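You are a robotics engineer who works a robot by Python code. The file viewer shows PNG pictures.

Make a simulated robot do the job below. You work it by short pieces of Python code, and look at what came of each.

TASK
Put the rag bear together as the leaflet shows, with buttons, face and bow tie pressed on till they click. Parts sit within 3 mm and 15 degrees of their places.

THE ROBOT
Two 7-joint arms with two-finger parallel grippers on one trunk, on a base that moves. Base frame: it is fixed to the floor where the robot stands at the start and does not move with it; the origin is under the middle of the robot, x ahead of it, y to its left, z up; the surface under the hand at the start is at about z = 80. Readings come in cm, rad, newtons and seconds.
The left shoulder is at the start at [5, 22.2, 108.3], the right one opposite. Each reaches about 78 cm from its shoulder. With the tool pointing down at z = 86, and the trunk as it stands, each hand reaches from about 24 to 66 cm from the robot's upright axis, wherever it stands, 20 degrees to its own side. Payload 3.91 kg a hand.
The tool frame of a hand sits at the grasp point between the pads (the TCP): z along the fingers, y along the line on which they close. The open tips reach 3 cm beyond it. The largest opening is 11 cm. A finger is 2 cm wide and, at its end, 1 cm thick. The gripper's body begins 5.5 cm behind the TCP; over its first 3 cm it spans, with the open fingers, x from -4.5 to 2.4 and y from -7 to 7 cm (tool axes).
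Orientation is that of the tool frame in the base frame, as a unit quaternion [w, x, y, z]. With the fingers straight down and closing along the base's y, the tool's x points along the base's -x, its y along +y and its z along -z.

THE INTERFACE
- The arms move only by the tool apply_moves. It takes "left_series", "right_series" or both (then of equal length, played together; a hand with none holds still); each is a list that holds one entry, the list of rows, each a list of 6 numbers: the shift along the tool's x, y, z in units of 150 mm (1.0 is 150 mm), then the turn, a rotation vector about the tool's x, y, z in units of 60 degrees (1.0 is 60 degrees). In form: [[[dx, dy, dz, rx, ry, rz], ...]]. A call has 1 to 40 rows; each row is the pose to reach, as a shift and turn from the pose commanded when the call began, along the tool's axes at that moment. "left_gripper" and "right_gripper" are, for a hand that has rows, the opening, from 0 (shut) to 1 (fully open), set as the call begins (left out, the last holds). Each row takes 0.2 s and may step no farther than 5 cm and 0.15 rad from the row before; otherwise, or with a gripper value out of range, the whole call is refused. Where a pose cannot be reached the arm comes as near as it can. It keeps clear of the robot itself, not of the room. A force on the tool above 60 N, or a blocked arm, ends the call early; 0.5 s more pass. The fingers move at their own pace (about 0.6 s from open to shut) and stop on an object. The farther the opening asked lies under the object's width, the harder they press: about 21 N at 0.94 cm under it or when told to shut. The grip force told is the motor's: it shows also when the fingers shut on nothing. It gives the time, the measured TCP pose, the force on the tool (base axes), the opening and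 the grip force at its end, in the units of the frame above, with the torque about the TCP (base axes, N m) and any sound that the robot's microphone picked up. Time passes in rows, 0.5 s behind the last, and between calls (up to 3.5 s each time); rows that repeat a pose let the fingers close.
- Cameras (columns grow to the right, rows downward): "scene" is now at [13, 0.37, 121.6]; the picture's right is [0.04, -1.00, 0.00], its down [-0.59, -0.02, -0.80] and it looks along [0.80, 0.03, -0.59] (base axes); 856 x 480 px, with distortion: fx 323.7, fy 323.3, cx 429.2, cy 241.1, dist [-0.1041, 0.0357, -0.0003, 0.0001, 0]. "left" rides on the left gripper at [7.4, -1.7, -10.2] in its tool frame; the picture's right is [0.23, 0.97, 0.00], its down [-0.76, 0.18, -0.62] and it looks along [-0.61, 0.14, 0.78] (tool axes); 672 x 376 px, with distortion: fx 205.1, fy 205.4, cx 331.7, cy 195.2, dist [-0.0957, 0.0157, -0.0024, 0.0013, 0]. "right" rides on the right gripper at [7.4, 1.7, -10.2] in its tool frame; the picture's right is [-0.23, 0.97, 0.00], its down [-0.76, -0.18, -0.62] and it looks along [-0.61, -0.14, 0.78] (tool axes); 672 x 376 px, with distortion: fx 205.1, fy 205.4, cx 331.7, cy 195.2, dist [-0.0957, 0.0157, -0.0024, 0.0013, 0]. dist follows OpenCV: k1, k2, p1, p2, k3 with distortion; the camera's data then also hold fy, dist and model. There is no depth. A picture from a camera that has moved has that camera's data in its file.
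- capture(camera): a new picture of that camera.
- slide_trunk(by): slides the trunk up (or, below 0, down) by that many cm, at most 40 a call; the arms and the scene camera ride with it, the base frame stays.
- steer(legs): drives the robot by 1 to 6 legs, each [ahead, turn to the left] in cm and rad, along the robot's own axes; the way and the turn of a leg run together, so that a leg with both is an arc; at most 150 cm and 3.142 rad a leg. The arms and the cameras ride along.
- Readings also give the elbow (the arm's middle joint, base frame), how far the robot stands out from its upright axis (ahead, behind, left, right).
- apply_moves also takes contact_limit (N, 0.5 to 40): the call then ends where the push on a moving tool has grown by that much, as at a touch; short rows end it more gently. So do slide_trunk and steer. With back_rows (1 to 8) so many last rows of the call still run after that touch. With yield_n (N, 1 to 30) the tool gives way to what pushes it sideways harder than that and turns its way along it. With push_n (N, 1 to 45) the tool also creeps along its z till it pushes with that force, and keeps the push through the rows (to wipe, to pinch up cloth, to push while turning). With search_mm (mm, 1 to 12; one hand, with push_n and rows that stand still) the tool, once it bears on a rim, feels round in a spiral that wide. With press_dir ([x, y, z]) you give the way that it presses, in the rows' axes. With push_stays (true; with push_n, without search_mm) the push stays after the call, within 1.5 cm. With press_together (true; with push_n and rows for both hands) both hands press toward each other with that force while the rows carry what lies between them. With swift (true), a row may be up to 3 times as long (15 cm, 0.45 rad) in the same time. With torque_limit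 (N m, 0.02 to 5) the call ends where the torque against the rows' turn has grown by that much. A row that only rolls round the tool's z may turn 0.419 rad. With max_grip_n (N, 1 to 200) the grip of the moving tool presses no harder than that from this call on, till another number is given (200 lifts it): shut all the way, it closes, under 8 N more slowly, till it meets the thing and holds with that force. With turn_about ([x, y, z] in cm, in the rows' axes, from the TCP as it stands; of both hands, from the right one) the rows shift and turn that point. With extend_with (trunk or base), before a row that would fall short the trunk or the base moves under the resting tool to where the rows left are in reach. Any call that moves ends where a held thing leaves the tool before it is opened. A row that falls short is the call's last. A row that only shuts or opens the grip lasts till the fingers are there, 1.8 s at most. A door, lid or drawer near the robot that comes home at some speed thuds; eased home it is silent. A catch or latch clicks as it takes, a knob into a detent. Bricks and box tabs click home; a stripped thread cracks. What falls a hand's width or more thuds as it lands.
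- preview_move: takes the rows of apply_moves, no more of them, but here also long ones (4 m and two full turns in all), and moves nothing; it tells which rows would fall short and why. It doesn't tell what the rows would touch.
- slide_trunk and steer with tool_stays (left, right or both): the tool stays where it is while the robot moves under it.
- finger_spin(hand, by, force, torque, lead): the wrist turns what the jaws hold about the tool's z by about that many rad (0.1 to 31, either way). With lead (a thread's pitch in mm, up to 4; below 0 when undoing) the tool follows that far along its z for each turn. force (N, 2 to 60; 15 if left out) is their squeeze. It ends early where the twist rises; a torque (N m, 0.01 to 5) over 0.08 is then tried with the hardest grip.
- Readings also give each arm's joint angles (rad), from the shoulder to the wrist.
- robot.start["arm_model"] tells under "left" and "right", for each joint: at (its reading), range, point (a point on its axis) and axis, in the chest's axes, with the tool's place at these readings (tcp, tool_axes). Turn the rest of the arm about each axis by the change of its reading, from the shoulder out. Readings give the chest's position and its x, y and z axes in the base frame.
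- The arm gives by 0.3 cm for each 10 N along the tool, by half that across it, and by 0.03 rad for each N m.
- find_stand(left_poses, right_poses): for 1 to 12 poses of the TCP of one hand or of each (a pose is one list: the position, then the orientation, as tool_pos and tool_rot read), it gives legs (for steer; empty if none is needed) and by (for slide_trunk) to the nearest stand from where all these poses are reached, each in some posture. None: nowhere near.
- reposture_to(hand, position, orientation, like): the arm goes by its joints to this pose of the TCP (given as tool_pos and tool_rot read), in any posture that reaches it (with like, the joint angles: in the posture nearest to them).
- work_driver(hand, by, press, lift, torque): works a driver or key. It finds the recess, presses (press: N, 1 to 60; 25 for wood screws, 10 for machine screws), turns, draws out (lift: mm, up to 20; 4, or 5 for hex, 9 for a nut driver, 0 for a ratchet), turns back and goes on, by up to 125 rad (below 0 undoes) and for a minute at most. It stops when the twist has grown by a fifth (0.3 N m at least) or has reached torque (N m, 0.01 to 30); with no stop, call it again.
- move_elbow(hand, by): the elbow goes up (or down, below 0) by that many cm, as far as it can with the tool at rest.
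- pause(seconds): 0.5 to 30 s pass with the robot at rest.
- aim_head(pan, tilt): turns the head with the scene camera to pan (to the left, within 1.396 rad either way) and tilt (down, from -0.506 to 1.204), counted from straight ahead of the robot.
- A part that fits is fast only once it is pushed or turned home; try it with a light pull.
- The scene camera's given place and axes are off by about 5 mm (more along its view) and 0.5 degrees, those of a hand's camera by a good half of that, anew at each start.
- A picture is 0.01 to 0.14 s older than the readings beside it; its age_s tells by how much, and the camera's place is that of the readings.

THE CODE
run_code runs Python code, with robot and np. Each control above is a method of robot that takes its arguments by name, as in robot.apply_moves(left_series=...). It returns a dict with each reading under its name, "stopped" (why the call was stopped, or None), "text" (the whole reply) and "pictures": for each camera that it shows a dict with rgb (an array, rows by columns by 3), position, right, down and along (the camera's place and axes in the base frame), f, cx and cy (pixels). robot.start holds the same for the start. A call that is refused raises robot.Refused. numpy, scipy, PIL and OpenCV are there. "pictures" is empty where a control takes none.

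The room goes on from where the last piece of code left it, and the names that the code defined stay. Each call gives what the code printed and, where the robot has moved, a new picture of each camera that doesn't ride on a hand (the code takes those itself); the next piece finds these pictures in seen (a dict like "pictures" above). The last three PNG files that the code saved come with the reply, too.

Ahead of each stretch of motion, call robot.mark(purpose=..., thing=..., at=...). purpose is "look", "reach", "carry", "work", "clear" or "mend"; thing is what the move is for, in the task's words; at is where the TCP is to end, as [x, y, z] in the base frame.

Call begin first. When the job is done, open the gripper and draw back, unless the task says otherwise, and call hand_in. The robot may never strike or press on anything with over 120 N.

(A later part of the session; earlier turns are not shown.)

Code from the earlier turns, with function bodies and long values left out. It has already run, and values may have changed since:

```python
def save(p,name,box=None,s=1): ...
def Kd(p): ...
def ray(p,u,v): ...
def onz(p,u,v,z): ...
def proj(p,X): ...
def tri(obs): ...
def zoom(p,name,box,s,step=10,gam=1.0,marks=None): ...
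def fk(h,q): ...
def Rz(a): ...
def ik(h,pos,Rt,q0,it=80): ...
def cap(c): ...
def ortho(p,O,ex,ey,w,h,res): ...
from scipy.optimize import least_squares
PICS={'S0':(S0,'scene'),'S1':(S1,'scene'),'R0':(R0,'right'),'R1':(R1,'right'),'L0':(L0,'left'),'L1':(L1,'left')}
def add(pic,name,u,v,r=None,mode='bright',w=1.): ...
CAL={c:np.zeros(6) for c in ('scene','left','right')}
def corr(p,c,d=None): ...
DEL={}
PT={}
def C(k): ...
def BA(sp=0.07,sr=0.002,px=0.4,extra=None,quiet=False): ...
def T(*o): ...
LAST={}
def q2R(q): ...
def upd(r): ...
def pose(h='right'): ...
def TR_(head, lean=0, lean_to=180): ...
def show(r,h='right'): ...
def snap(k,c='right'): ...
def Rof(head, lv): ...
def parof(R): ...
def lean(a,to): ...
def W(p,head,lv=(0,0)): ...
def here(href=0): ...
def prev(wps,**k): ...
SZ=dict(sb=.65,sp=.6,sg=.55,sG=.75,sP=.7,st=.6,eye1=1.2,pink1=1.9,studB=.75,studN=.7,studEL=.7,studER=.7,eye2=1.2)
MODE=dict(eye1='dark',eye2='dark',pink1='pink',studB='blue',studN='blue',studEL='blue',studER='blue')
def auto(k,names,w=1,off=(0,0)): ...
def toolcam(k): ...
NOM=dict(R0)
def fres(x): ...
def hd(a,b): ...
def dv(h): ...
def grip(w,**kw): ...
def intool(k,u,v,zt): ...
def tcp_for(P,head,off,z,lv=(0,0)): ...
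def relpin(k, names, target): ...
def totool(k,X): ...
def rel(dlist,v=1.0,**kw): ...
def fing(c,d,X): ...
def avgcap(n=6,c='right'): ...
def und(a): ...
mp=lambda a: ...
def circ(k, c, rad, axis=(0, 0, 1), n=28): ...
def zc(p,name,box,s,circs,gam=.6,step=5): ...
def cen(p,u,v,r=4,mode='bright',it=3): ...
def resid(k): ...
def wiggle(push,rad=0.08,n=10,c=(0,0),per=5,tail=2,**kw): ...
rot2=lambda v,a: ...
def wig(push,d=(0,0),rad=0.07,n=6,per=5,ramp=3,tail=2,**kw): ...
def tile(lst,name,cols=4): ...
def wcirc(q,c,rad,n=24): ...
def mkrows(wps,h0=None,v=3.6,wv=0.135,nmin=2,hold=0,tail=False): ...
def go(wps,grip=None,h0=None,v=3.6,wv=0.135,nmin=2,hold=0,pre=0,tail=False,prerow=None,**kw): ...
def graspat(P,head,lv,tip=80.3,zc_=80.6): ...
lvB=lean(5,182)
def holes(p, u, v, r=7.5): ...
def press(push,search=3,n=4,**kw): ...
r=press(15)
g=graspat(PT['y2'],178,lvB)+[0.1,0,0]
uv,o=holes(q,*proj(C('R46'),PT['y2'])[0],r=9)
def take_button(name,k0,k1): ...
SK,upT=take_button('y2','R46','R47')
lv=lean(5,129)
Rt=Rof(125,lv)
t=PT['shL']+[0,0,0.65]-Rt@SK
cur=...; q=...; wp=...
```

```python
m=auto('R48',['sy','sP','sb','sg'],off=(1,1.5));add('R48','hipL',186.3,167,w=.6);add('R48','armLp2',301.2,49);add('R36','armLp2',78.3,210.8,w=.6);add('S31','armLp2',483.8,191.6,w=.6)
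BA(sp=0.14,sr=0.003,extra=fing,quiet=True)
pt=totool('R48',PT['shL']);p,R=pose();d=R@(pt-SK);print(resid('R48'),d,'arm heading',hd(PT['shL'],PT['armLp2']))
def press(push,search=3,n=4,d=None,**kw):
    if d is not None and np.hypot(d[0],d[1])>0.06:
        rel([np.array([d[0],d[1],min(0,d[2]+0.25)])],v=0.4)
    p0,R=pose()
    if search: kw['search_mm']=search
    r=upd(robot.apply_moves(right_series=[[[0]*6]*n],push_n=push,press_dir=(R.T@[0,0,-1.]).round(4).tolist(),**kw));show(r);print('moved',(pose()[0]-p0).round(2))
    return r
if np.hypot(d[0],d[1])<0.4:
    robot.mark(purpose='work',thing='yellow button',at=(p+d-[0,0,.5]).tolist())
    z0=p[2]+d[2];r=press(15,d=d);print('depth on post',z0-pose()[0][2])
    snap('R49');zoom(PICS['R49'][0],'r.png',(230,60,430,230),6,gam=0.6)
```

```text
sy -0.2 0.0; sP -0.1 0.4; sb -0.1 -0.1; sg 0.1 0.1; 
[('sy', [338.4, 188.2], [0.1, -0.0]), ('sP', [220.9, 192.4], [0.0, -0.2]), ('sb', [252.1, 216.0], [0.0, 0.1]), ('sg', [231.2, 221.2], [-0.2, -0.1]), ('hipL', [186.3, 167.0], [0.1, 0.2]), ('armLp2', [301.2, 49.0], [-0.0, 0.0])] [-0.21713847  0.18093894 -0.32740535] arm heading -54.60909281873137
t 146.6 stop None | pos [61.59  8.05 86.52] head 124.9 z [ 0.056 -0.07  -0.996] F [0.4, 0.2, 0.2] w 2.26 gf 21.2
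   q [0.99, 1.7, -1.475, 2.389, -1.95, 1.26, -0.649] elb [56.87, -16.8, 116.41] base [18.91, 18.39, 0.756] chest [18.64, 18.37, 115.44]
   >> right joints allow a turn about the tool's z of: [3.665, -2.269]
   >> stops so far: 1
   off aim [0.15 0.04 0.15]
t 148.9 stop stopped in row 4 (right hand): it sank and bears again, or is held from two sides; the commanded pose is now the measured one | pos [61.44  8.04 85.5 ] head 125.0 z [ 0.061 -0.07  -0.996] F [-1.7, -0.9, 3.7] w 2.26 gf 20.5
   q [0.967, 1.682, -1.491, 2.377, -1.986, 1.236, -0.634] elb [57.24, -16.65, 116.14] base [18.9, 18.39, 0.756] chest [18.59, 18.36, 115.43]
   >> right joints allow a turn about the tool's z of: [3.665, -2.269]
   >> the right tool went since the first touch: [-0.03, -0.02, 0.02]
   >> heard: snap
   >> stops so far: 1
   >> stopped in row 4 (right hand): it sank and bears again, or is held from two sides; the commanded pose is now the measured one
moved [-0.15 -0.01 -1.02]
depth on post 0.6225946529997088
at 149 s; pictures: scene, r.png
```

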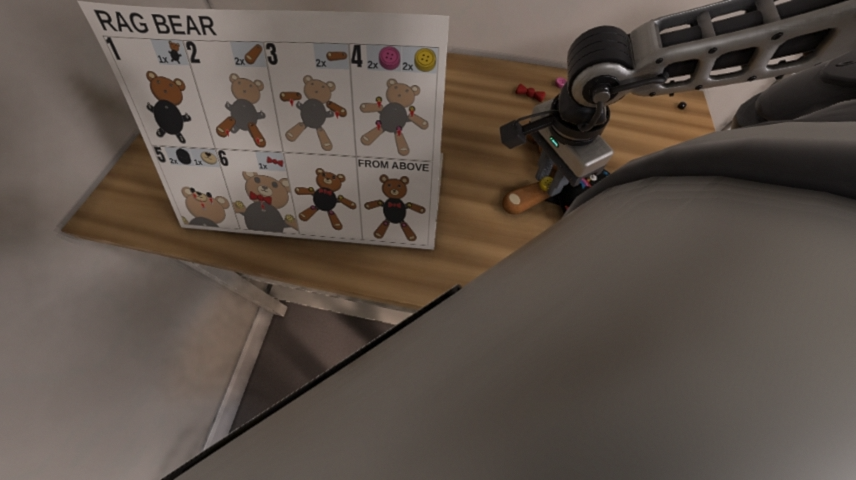

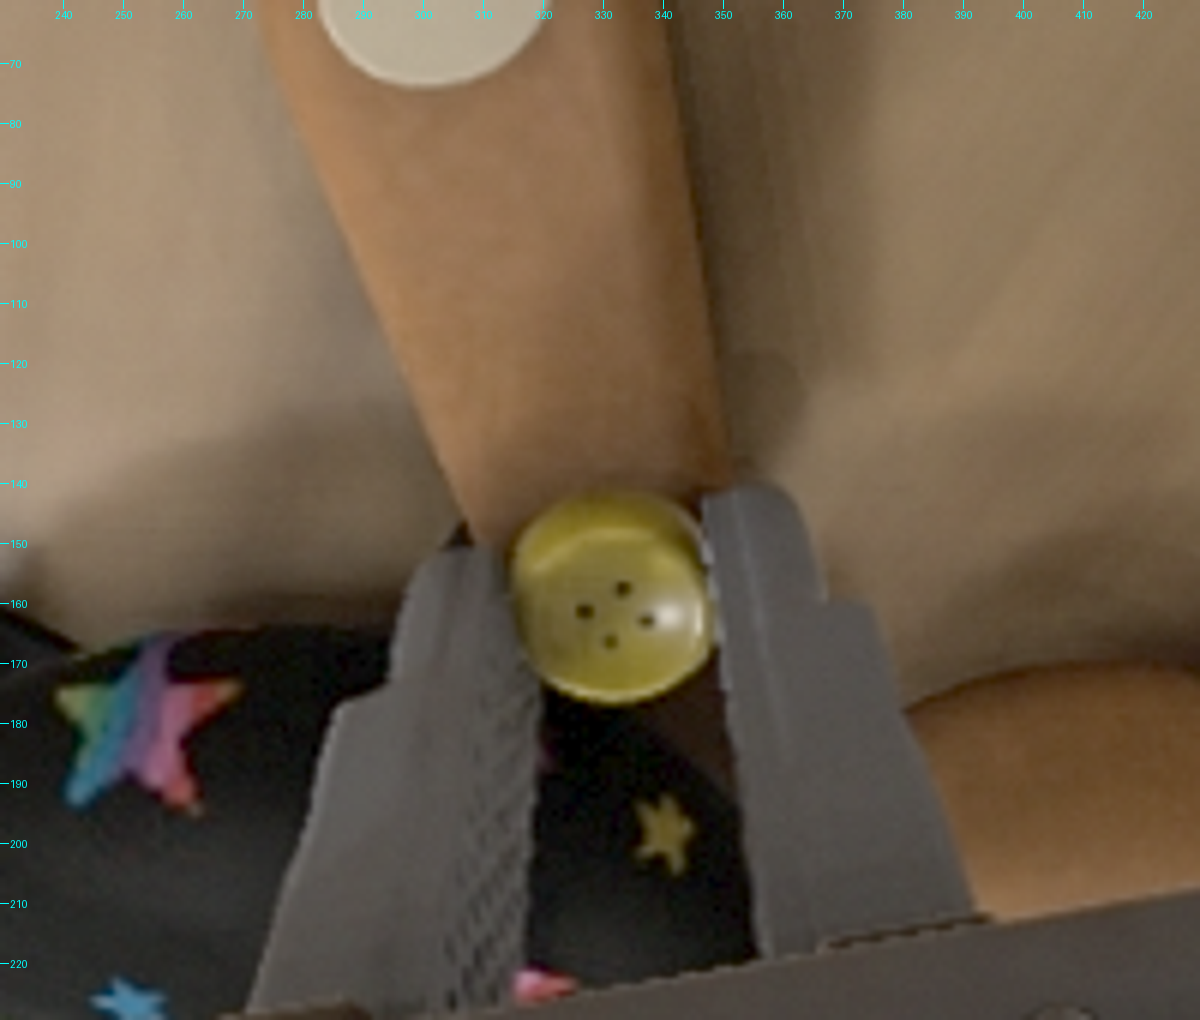

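```python
g=graspat(PT['pink2'],170,(0,0),tip=80.28)+[0.1,0,0];print(g)
cur=here(125)
wp=[cur+[0,0,3.2,0,0,0],W([68,7,92.5],135,cur[4:]*.6),W(g+[-3,.3,7],168),W(g+[-.2,0,3],170),W(g,170)]
prev(wp,tail=True)
robot.mark(purpose='reach',thing='pink button',at=g.tolist())
go(wp,grip=3.5,pre=2,tail=True)
snap('S50','scene');snap('R50');q=PICS['R50'][0]
zoom(q,'r.png',(0,0,672,300),2.3,step=20,gam=0.7,marks=proj(C('R50'),[PT[n] for n in('pink2','knot','nosetri')]))
uv,o=holes(q,*proj(C('R50'),PT['pink2'])[0],r=9);print(uv,o.tolist(),intool('R50',*uv,totool('R50',PT['pink2'])[2]))
zoom(PICS['S50'][0],'a.png',(470,60,670,230),5,gam=.8)
```

```text
[90.88035653  3.45052893 83.33      ]
15 rows: every row is in reach
t 153.2 stop None | pos [90.98  3.44 83.11] head 169.8 z [-0.    -0.002 -1.   ] F [-0.5, -0.2, 0.4] w 3.49 gf 0.0
   q [1.052, 1.168, -1.258, 0.84, -1.604, 1.314, -2.56] elb [64.42, -5.63, 109.16] base [18.91, 18.39, 0.756] chest [18.61, 18.38, 115.51]
   >> right joints allow a turn about the tool's z of: [5.585, -0.349]
   >> stops so far: 1
   off aim [ 0.1  -0.01 -0.22]
[334.47259226 161.02560644] [[335.7, 156.2], [339.7, 162.1], [329.1, 160.1], [333.3, 165.6]] [0.26246237 0.18899021 2.16166728]
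at 153 s; pictures: scene, r.png, a.png
```

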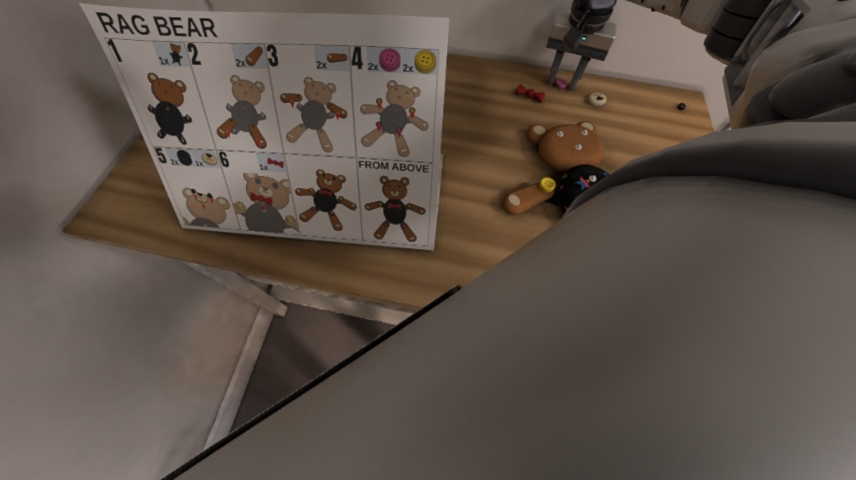

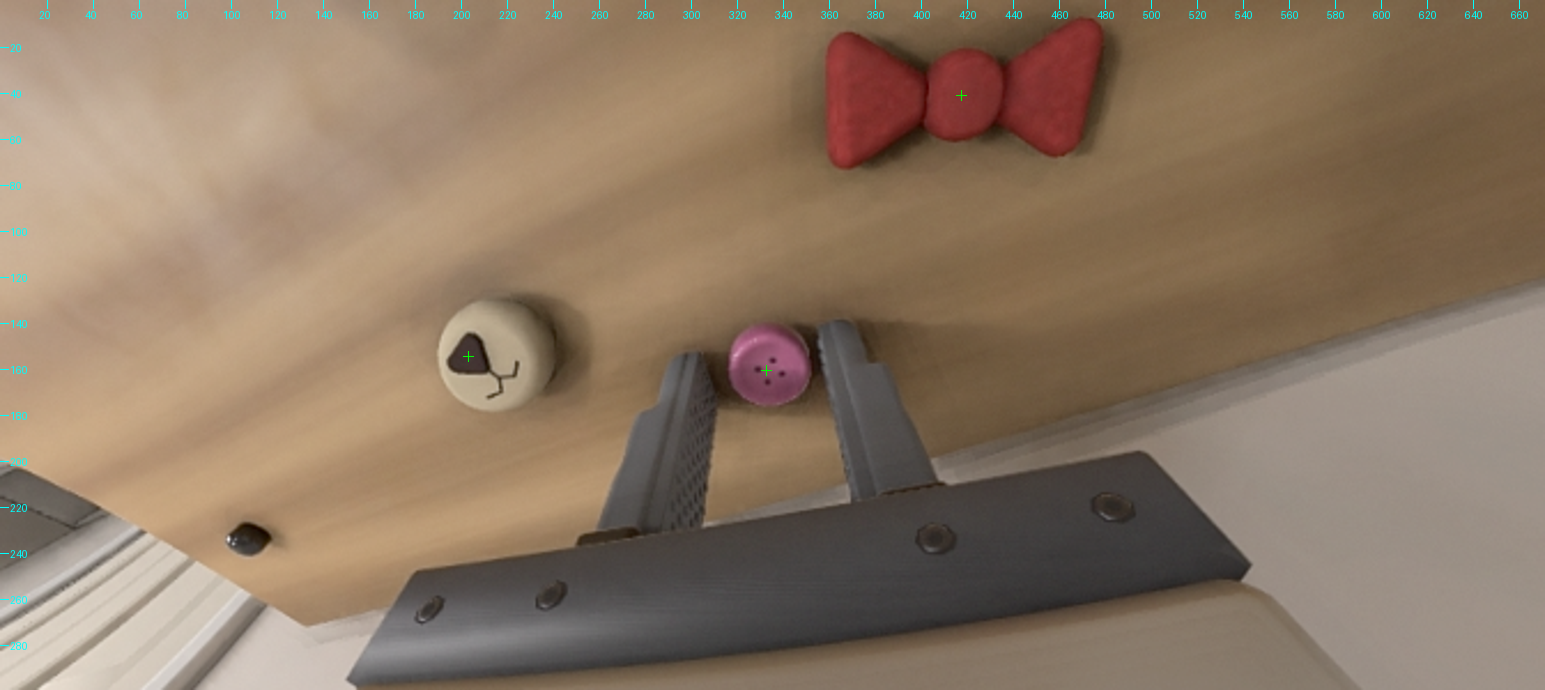

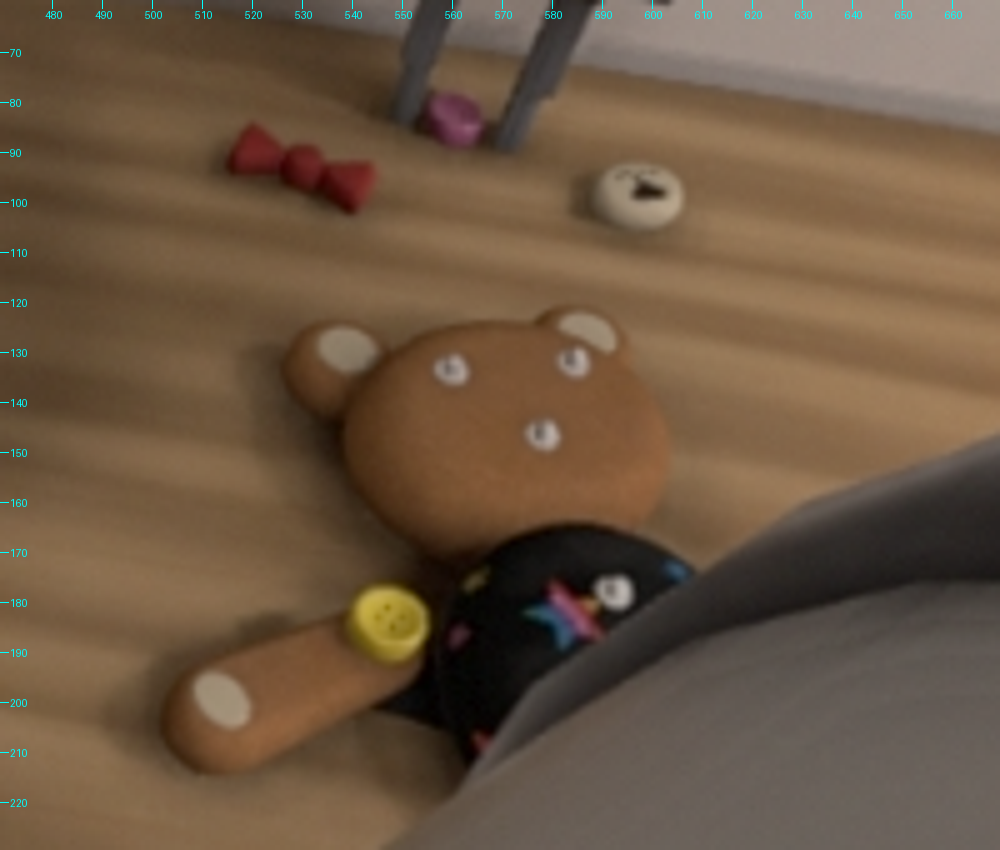

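```python
uv,o=holes(PICS['R50'][0],334.5,161,r=9);add('R50','pink2',*uv);add('R50','knot',418.5,40.7,w=.6);add('R50','nosetri',203.4,154,w=.6);add('R50','eye2',107.3,233.7,w=.4)
BA(sp=0.14,sr=0.003,extra=fing,quiet=True);b0=totool('R50',PT['pink2']);z50=pose()[0][2]
r=upd(robot.apply_moves(right_series=[[[0,0,-0.17/15,0,0,0]]*3],right_gripper=0));show(r)
snap('R51');upT=pose()[1].T@[0,0,1.]
uv,o=holes(PICS['R51'][0],331.8,160.5,r=9);print(o.tolist(),b0,pose()[0][2]-z50)
zoom(PICS['R51'][0],'r.png',(280,120,390,200),9,gam=.7)
```

```text
t 153.9 stop None | pos [90.8   3.36 83.22] head 170.2 z [ 0.  0. -1.] F [-0.3, 0.2, -0.1] w 2.26 gf 20.7
   q [1.056, 1.171, -1.257, 0.848, -1.607, 1.319, -2.564] elb [64.57, -5.53, 109.41] base [18.91, 18.39, 0.756] chest [18.61, 18.38, 115.51]
   >> right joints allow a turn about the tool's z of: [5.411, -0.349]
   >> stops so far: 1
[[333.0, 157.0], [337.0, 162.5], [326.6, 160.5], [330.8, 166.1]] [0.29418454 0.18132351 2.1188417 ] 0.10999999999999943
at 154 s; pictures: scene, r.png
```

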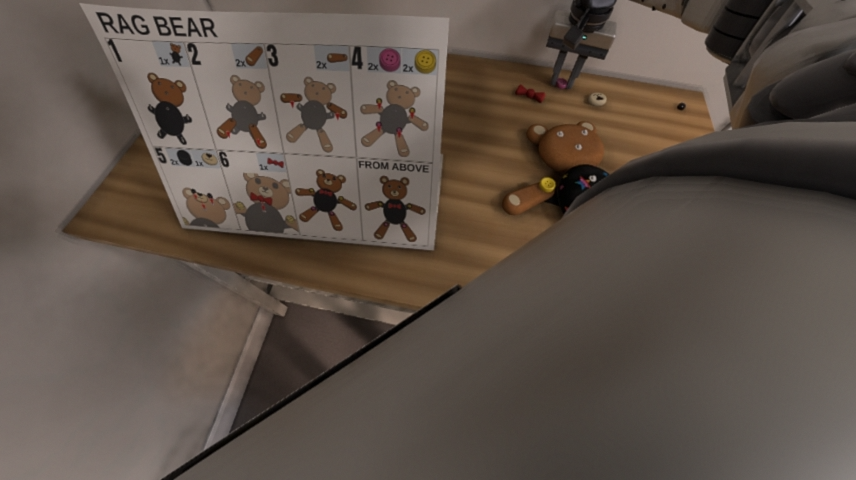

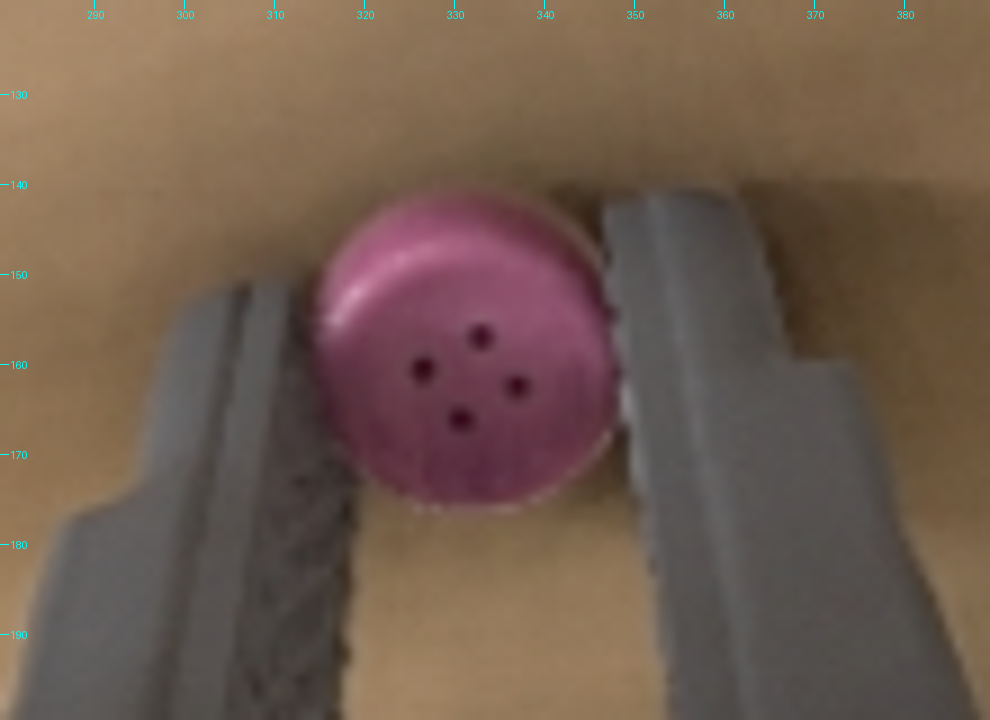

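```python
bt=intool('R51',*uv,2.32);SK=bt-upT*0.85;print(SK)
t=PT['hipL']+[0,0,0.7]-Rof(165,(0,0))@SK;print(t)
robot.mark(purpose='carry',thing='pink button',at=(t-[0,0,1.2]).tolist())
cur=here(170)
go([cur+[-.4,0,3.5,0,0,0],W([80,3,91.5],168),W([66,2,93],165)])
snap('R52')
r=upd(robot.steer(legs=[[0,np.radians(14)-LAST['robot x, y, heading'][2]]],tool_stays='right'));show(r)
snap('R53');snap('S53','scene');zoom(PICS['R53'][0],'a.png',(0,0,672,300),2.3,step=20,gam=0.7)
wp=[W(t+[3,0,4.5],165),W(t+[0,0,1.2],165),W(t,165)];prev(wp,tail=True)
```

```text
[ 0.17734367 -0.01339308  3.17      ]
[51.6404567   2.47791237 86.62237298]
t 156.3 stop None | pos [66.21  2.02 93.07] head 164.6 z [ 0.002  0.002 -1.   ] F [-0.8, 0.7, 0.1] w 2.26 gf 21.0
   q [1.087, 1.97, -1.347, 2.241, -1.567, 1.279, -1.826] elb [50.61, -20.95, 120.4] base [18.91, 18.39, 0.756] chest [18.74, 18.32, 115.24]
   >> right joints allow a turn about the tool's z of: [4.712, -1.047]
   >> stops so far: 1
   off aim [0.21 0.02 0.07]
t 161.6 stop None | pos [66.09  1.04 93.12] head 163.2 z [ 0.003  0.004 -1.   ] F [0.6, -0.5, 0.6] w 2.26 gf 21.2
   q [1.199, 1.026, -1.218, 1.876, -1.74, 1.653, -1.817] elb [49.32, -22.54, 109.95] base [18.61, 18.35, 0.221] chest [18.57, 18.26, 115.55]
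   >> stops so far: 1
9 rows: every row is in reach
at 162 s; pictures: scene, a.png
```

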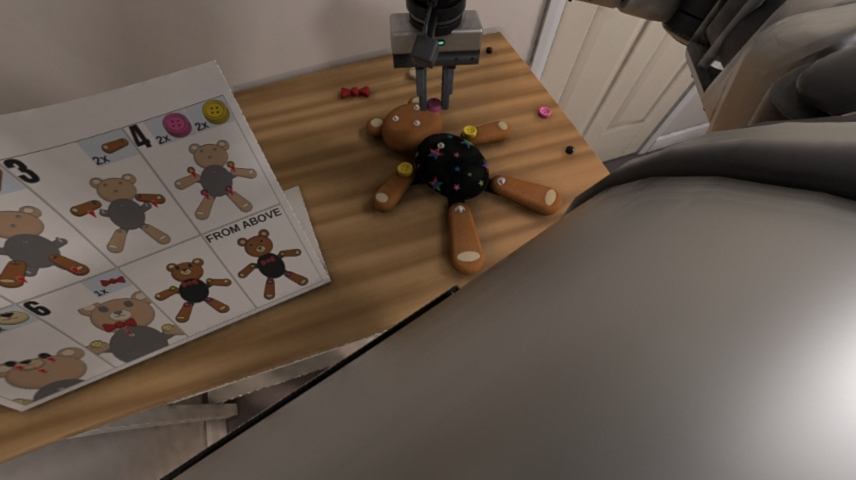

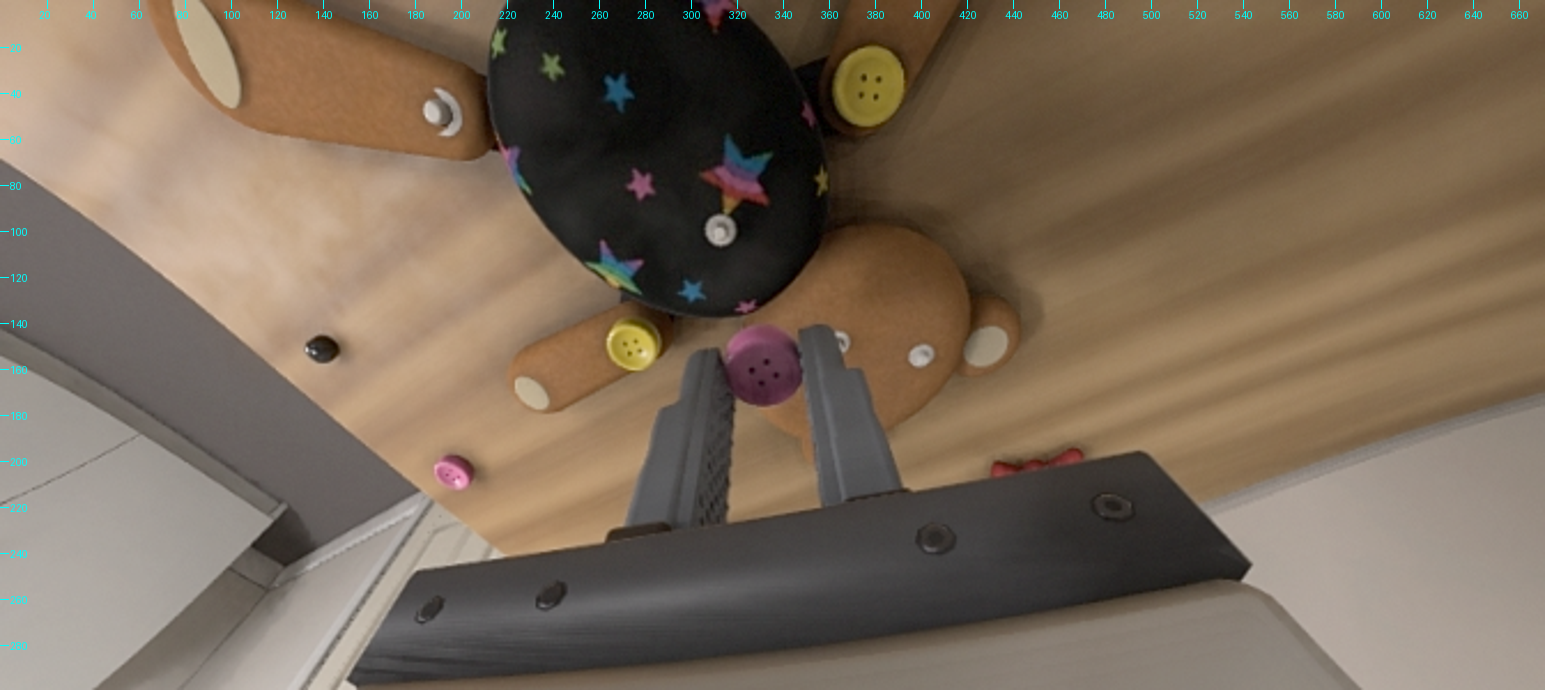

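```python
go(wp,tail=True)
snap('R54');q=PICS['R54'][0]
zoom(q,'r.png',(130,0,520,260),3.9,step=10,gam=0.7,marks=proj(C('R54'),[PT[n] for n in('hipR','sG','sg','sb','sP','sp','legLp')]))
```

```text
t 163.9 stop None | pos [51.42  2.46 86.53] head 165.1 z [-0.002 -0.002 -1.   ] F [-0.6, -0.1, 0.1] w 2.26 gf 20.7
   q [0.955, 1.159, -1.333, 2.379, -1.974, 1.518, -1.461] elb [45.24, -25.63, 108.03] base [18.61, 18.35, 0.221] chest [18.58, 18.25, 115.55]
   >> right joints allow a turn about the tool's z of: [4.538, -1.571]
   >> stops so far: 1
   off aim [-0.22 -0.02 -0.09]
at 164 s; pictures: scene, r.png
```

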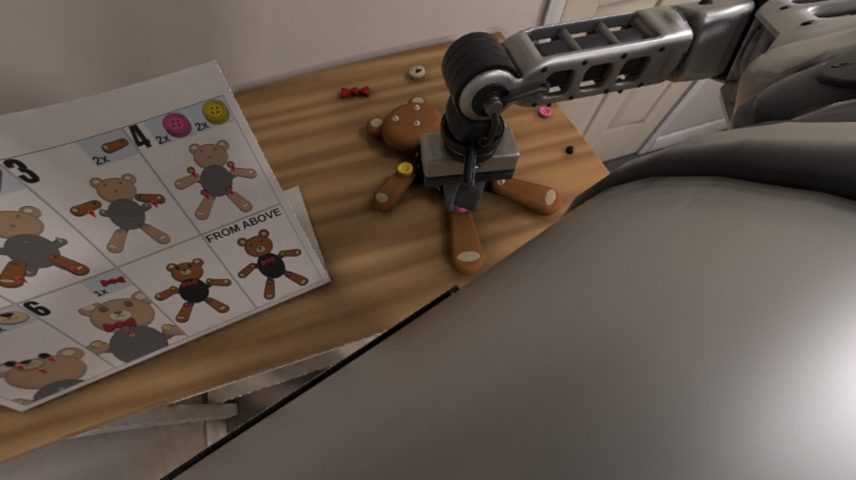

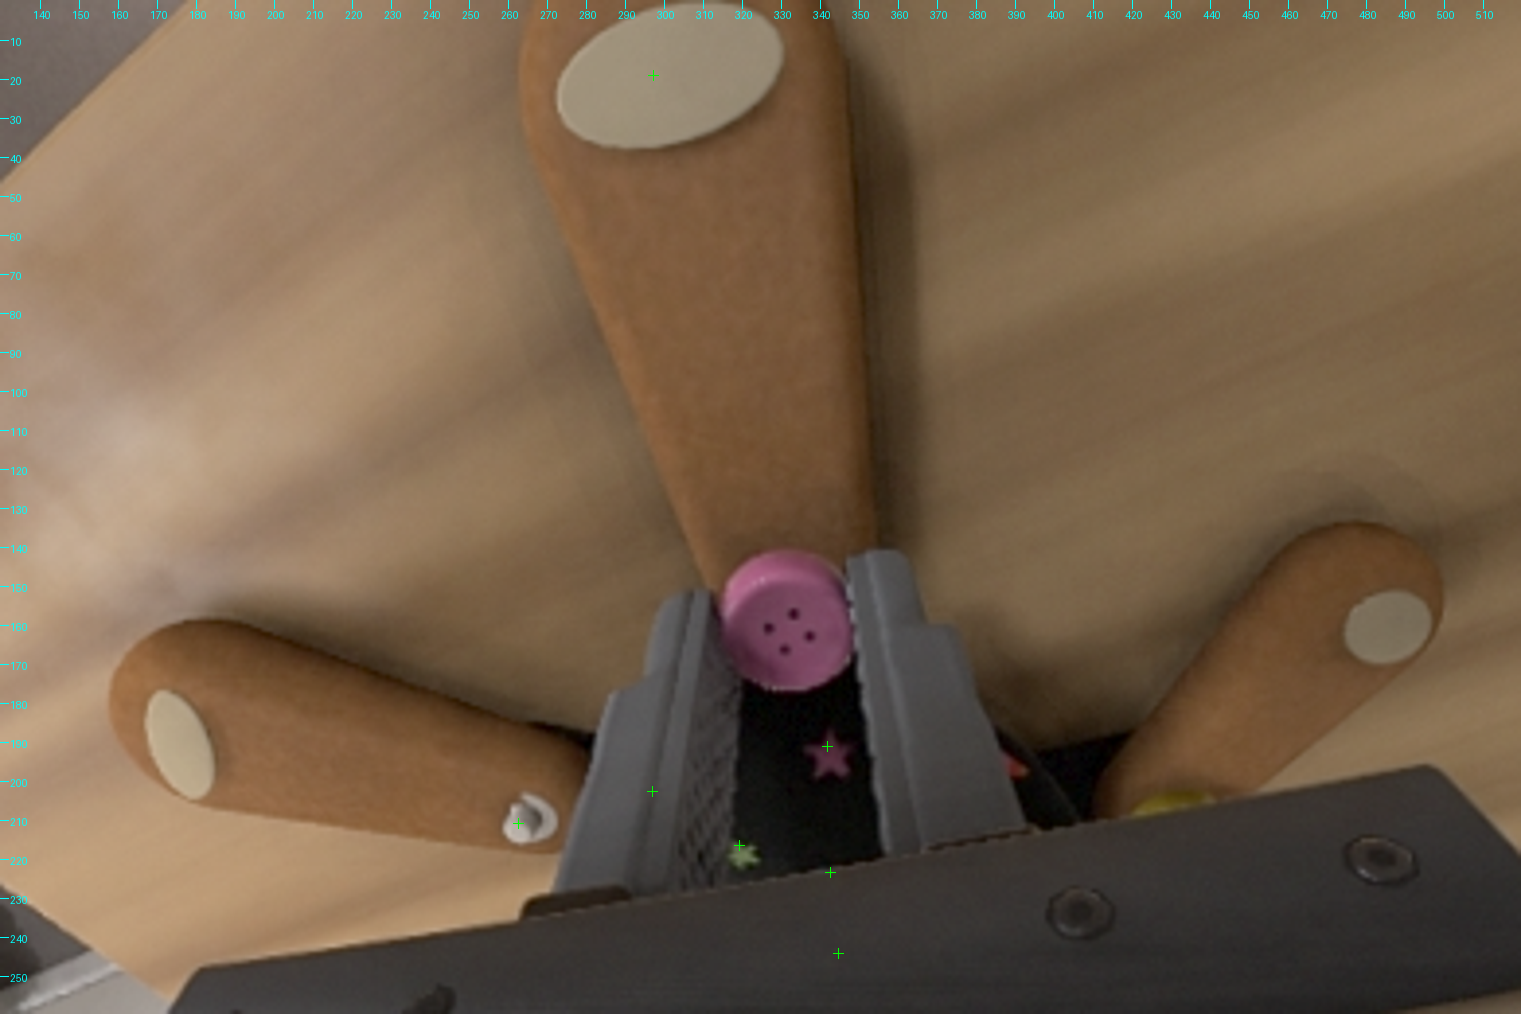

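```python
def pnp(k,obs,sz=0.1):
    # small shift of the camera (or the bear) that fits fixed points
    def f(d):
        q=corr(PICS[k][0],CAL[PICS[k][1]],d)
        e=(proj(q,[PT[o[0]] for o in obs])-np.array([o[1:3] for o in obs]))*np.array([o[3] for o in obs])[:,None]
        return np.r_[e.ravel()/.35,d/[.3,.3,sz,.003,.003,.012]]
    s_=least_squares(f,np.zeros(6));DEL[k]=s_.x
    print(k,'delta',s_.x.round(3),[(o[0],(proj(C(k),PT[o[0]])[0]-o[1:3]).round(1).tolist()) for o in obs])
def find(k,names,off=(0,0)):
    q=C(k);out=[]
    for n in names:
        u,v=proj(q,PT[n])[0]+off;r=max(2.5,SZ[n]*q['f']/((PT[n]-q['position'])@q['along']))
        out.append((n,*cen(PICS[k][0],u,v,r,MODE.get(n,'bright'),it=5),1.))
    return out
pnp('R54',find('R54',['sP'],(0.5,2.5))+[('sg',320.2,219,.5),('hipR',262.9,212.4,.7)])
pt=totool('R54',PT['hipL']);p,R=pose();d=R@(pt-SK);print(d)
q=C('R54');print('leg headings',hd(PT['hipL'],onz(q,301.5,19,82.55)),hd(PT['hipR'],onz(q,175.8,190.5,82.55)),hd(PT['shL'],onz(q,485.5,160.3,82.55)))
if np.hypot(d[0],d[1])<0.45:
    robot.mark(purpose='work',thing='pink button',at=(p+d-[0,0,.5]).tolist())
    z0=p[2]+d[2];r=press(15,d=d);print('depth on post',z0-pose()[0][2])
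    snap('R55');zoom(PICS['R55'][0],'r.png',(230,60,430,230),6,gam=0.6)
```

```text
R54 delta [-0.234 -0.003 -0.065  0.     0.001  0.005] [('sP', [-0.0, -0.0]), ('sg', [-0.5, -0.4]), ('hipR', [0.3, 0.2])]
[ 0.23721541 -0.00908393 -0.72280309]
leg headings -15.432129990937678 44.275538433488045 -55.609496774741736
t 164.5 stop None | pos [51.66  2.41 85.91] head 164.9 z [-0.002 -0.002 -1.   ] F [-0.6, 0.3, 0.1] w 2.26 gf 21.1
   q [0.946, 1.152, -1.34, 2.361, -1.988, 1.506, -1.468] elb [45.21, -25.48, 107.72] base [18.61, 18.35, 0.221] chest [18.58, 18.25, 115.55]
   >> right joints allow a turn about the tool's z of: [4.538, -1.571]
   >> stops so far: 1
   off aim [ 0.   -0.04 -0.15]
t 166.6 stop stopped in row 4 (right hand): it sank and bears again, or is held from two sides; the commanded pose is now the measured one | pos [51.56  2.39 85.43] head 165.2 z [ 0.002  0.002 -1.   ] F [-2.8, 0.0, 3.3] w 2.26 gf 20.8
   q [0.929, 1.154, -1.347, 2.353, -2.009, 1.487, -1.475] elb [45.29, -25.48, 107.59] base [18.6, 18.35, 0.221] chest [18.54, 18.26, 115.54]
   >> right joints allow a turn about the tool's z of: [4.538, -1.571]
   >> the right tool went since the first touch: [-0.02, -0.06, 0.07]
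   >> heard: snap
   >> stops so far: 1
   >> stopped in row 4 (right hand): it sank and bears again, or is held from two sides; the commanded pose is now the measured one
moved [-0.1  -0.02 -0.48]
depth on post 0.37719690931250227
at 167 s; pictures: scene, r.png
```

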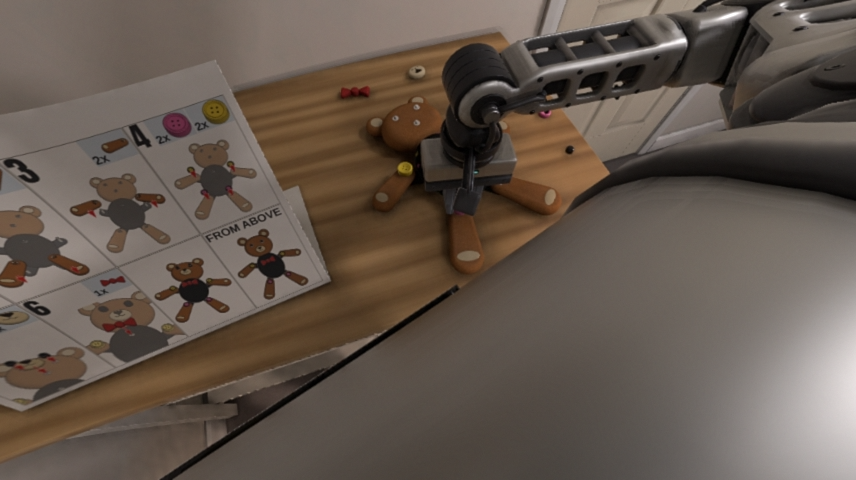

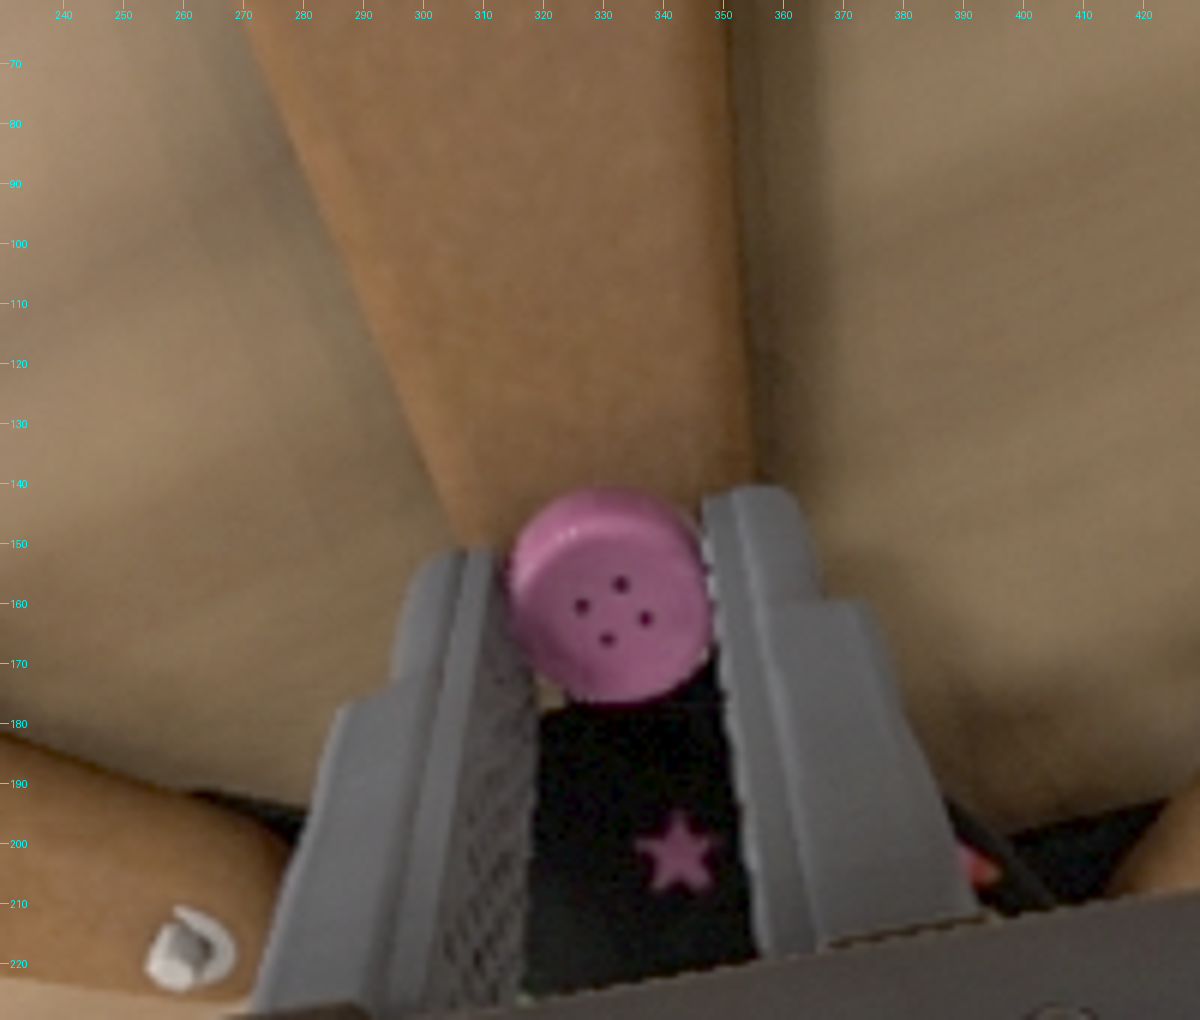

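```python
g=graspat(PT['pink1h'],75,(0,0),tip=80.38);print(g)
cur=here(165)
wp=[cur+[0,0,3.2,0,0,0],W([55,-5,91.5],135),W(g+[-1.5,2.5,6.5],82),W(g+[0,.2,3],75),W(g,75)]
prev(wp,tail=True)
robot.mark(purpose='reach',thing='pink button',at=g.tolist())
go(wp,grip=3.5,pre=2,tail=True)
snap('R56');q=PICS['R56'][0]
zoom(q,'r.png',(0,0,672,300),2.3,step=20,gam=0.7,marks=proj(C('R56'),[PT[n] for n in('pink1h','eye1')]))
uv,o=holes(q,*proj(C('R56'),PT['pink1h'])[0],r=9);print(uv,o.tolist(),intool('R56',*uv,totool('R56',PT['pink1h'])[2]))
```

```text
[ 66.82546741 -23.15063293  83.43      ]
18 rows: every row is in reach
t 171.2 stop None | pos [ 66.88 -23.11  83.25] head 75.2 z [-0.001  0.002 -1.   ] F [0.9, -1.3, -0.2] w 3.47 gf 0.1
   q [0.862, 1.403, -1.19, 1.494, -1.658, 1.243, -1.009] elb [40.4, -29.46, 111.31] base [18.61, 18.35, 0.221] chest [18.57, 18.25, 115.55]
   >> right joints allow a turn about the tool's z of: [4.014, -1.92]
   >> stops so far: 1
   off aim [ 0.05  0.04 -0.18]
[330.76078959 162.21303482] [[331.9, 157.5], [325.3, 161.5], [336.0, 163.1], [329.8, 166.8]] [ 0.19136173 -0.08675402  2.23380987]
at 171 s; pictures: scene, r.png
```

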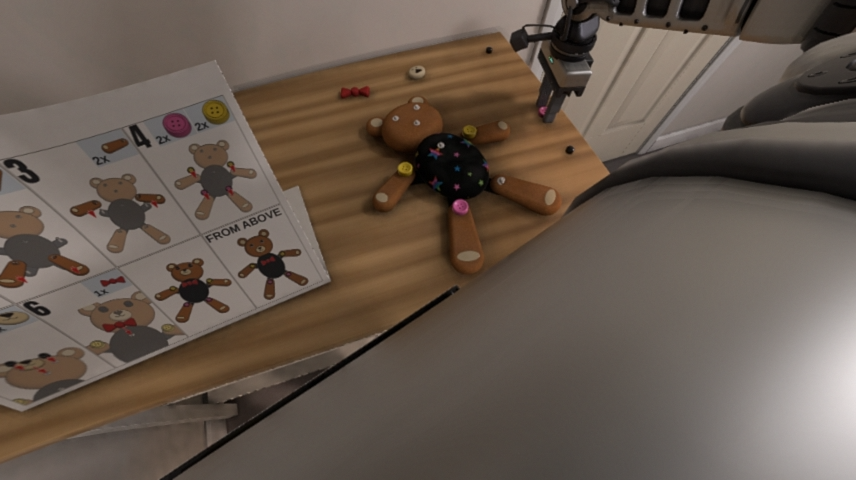

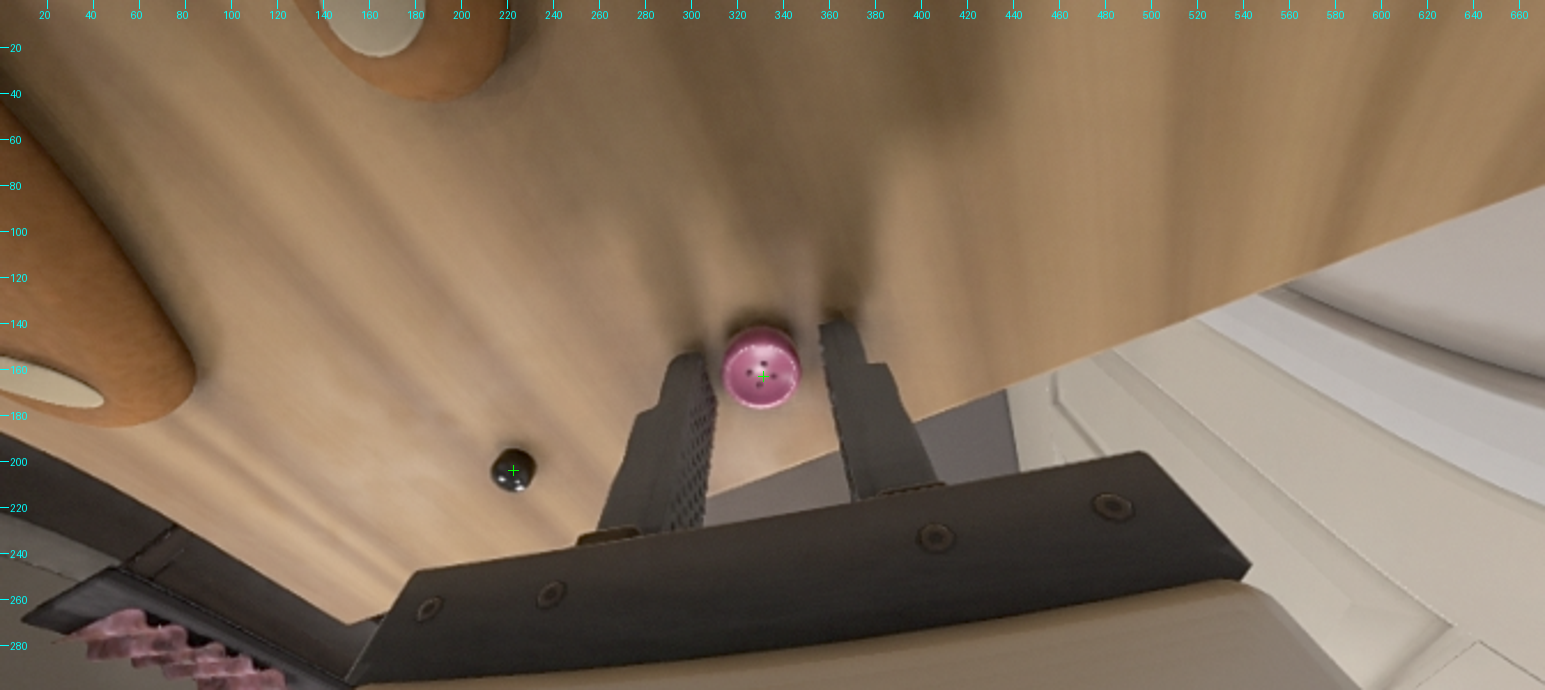

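```python
add('R56','eye1',222.6,203.8,w=.7)
SK,upT=take_button('pink1h','R56','R57')
t=PT['hipR']+[0,0,0.7]-Rof(45,(0,0))@SK;print(t)
if 1.8<LAST['right_grip_width']<2.6:
    robot.mark(purpose='carry',thing='pink button',at=(t-[0,0,1.2]).tolist())
    cur=here(75)
    wp=[cur+[-.2,.2,3.5,0,0,0],W([60,-14,90.5],58),W(t+[.8,-1.2,3],46),W(t+[0,0,1.2],45),W(t,45)]
    go(wp,tail=True)
    snap('R58');q=PICS['R58'][0]
    zoom(q,'r.png',(130,0,520,260),3.9,step=10,gam=0.7,marks=proj(C('R58'),[PT[n] for n in('sG','sg','sb','sP','sp','st','legRp')]))
    pnp('R58',find('R58',['sG','sg','sb','sP','sp']))
    pt=totool('R58',PT['hipR']);p,R=pose();d=R@(pt-SK);print(d)
```

```text
t 171.7 stop None | pos [ 66.87 -23.11  83.24] head 75.2 z [-0.001  0.002 -1.   ] F [0.7, -0.9, -0.1] w 2.29 gf 20.9
   q [0.862, 1.403, -1.19, 1.494, -1.66, 1.241, -1.009] elb [40.4, -29.46, 111.31] base [18.61, 18.35, 0.221] chest [18.58, 18.25, 115.55]
   >> right joints allow a turn about the tool's z of: [4.014, -1.92]
   >> stops so far: 1
in hand [ 0.16 -0.09  2.27] [0.13 0.   2.27] [[333.3, 157.8], [326.8, 161.8], [337.5, 163.4], [331.2, 167.0]]
[53.72197941 -6.29025896 86.51509024]
t 174.4 stop None | pos [53.96 -6.29 86.43] head 44.9 z [-0.004 -0.002 -1.   ] F [0.9, -0.5, 0.3] w 2.29 gf 21.5
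   q [0.801, 1.456, -1.175, 2.295, -1.881, 1.354, 0.293] elb [39.18, -30.05, 112.39] base [18.61, 18.35, 0.221] chest [18.57, 18.25, 115.55]
   >> right joints allow a turn about the tool's z of: [2.618, -3.316]
   >> stops so far: 1
   off aim [ 0.24  0.   -0.09]
R58 delta [-0.08   0.032  0.018 -0.     0.001 -0.004] [('sG', [-0.1, 0.3]), ('sg', [0.1, -0.1]), ('sb', [-0.0, -0.2]), ('sP', [0.1, -0.1]), ('sp', [-0.1, 0.1])]
[-0.07321094  0.06682767 -0.65326581]
at 174 s; pictures: scene, r.png
```

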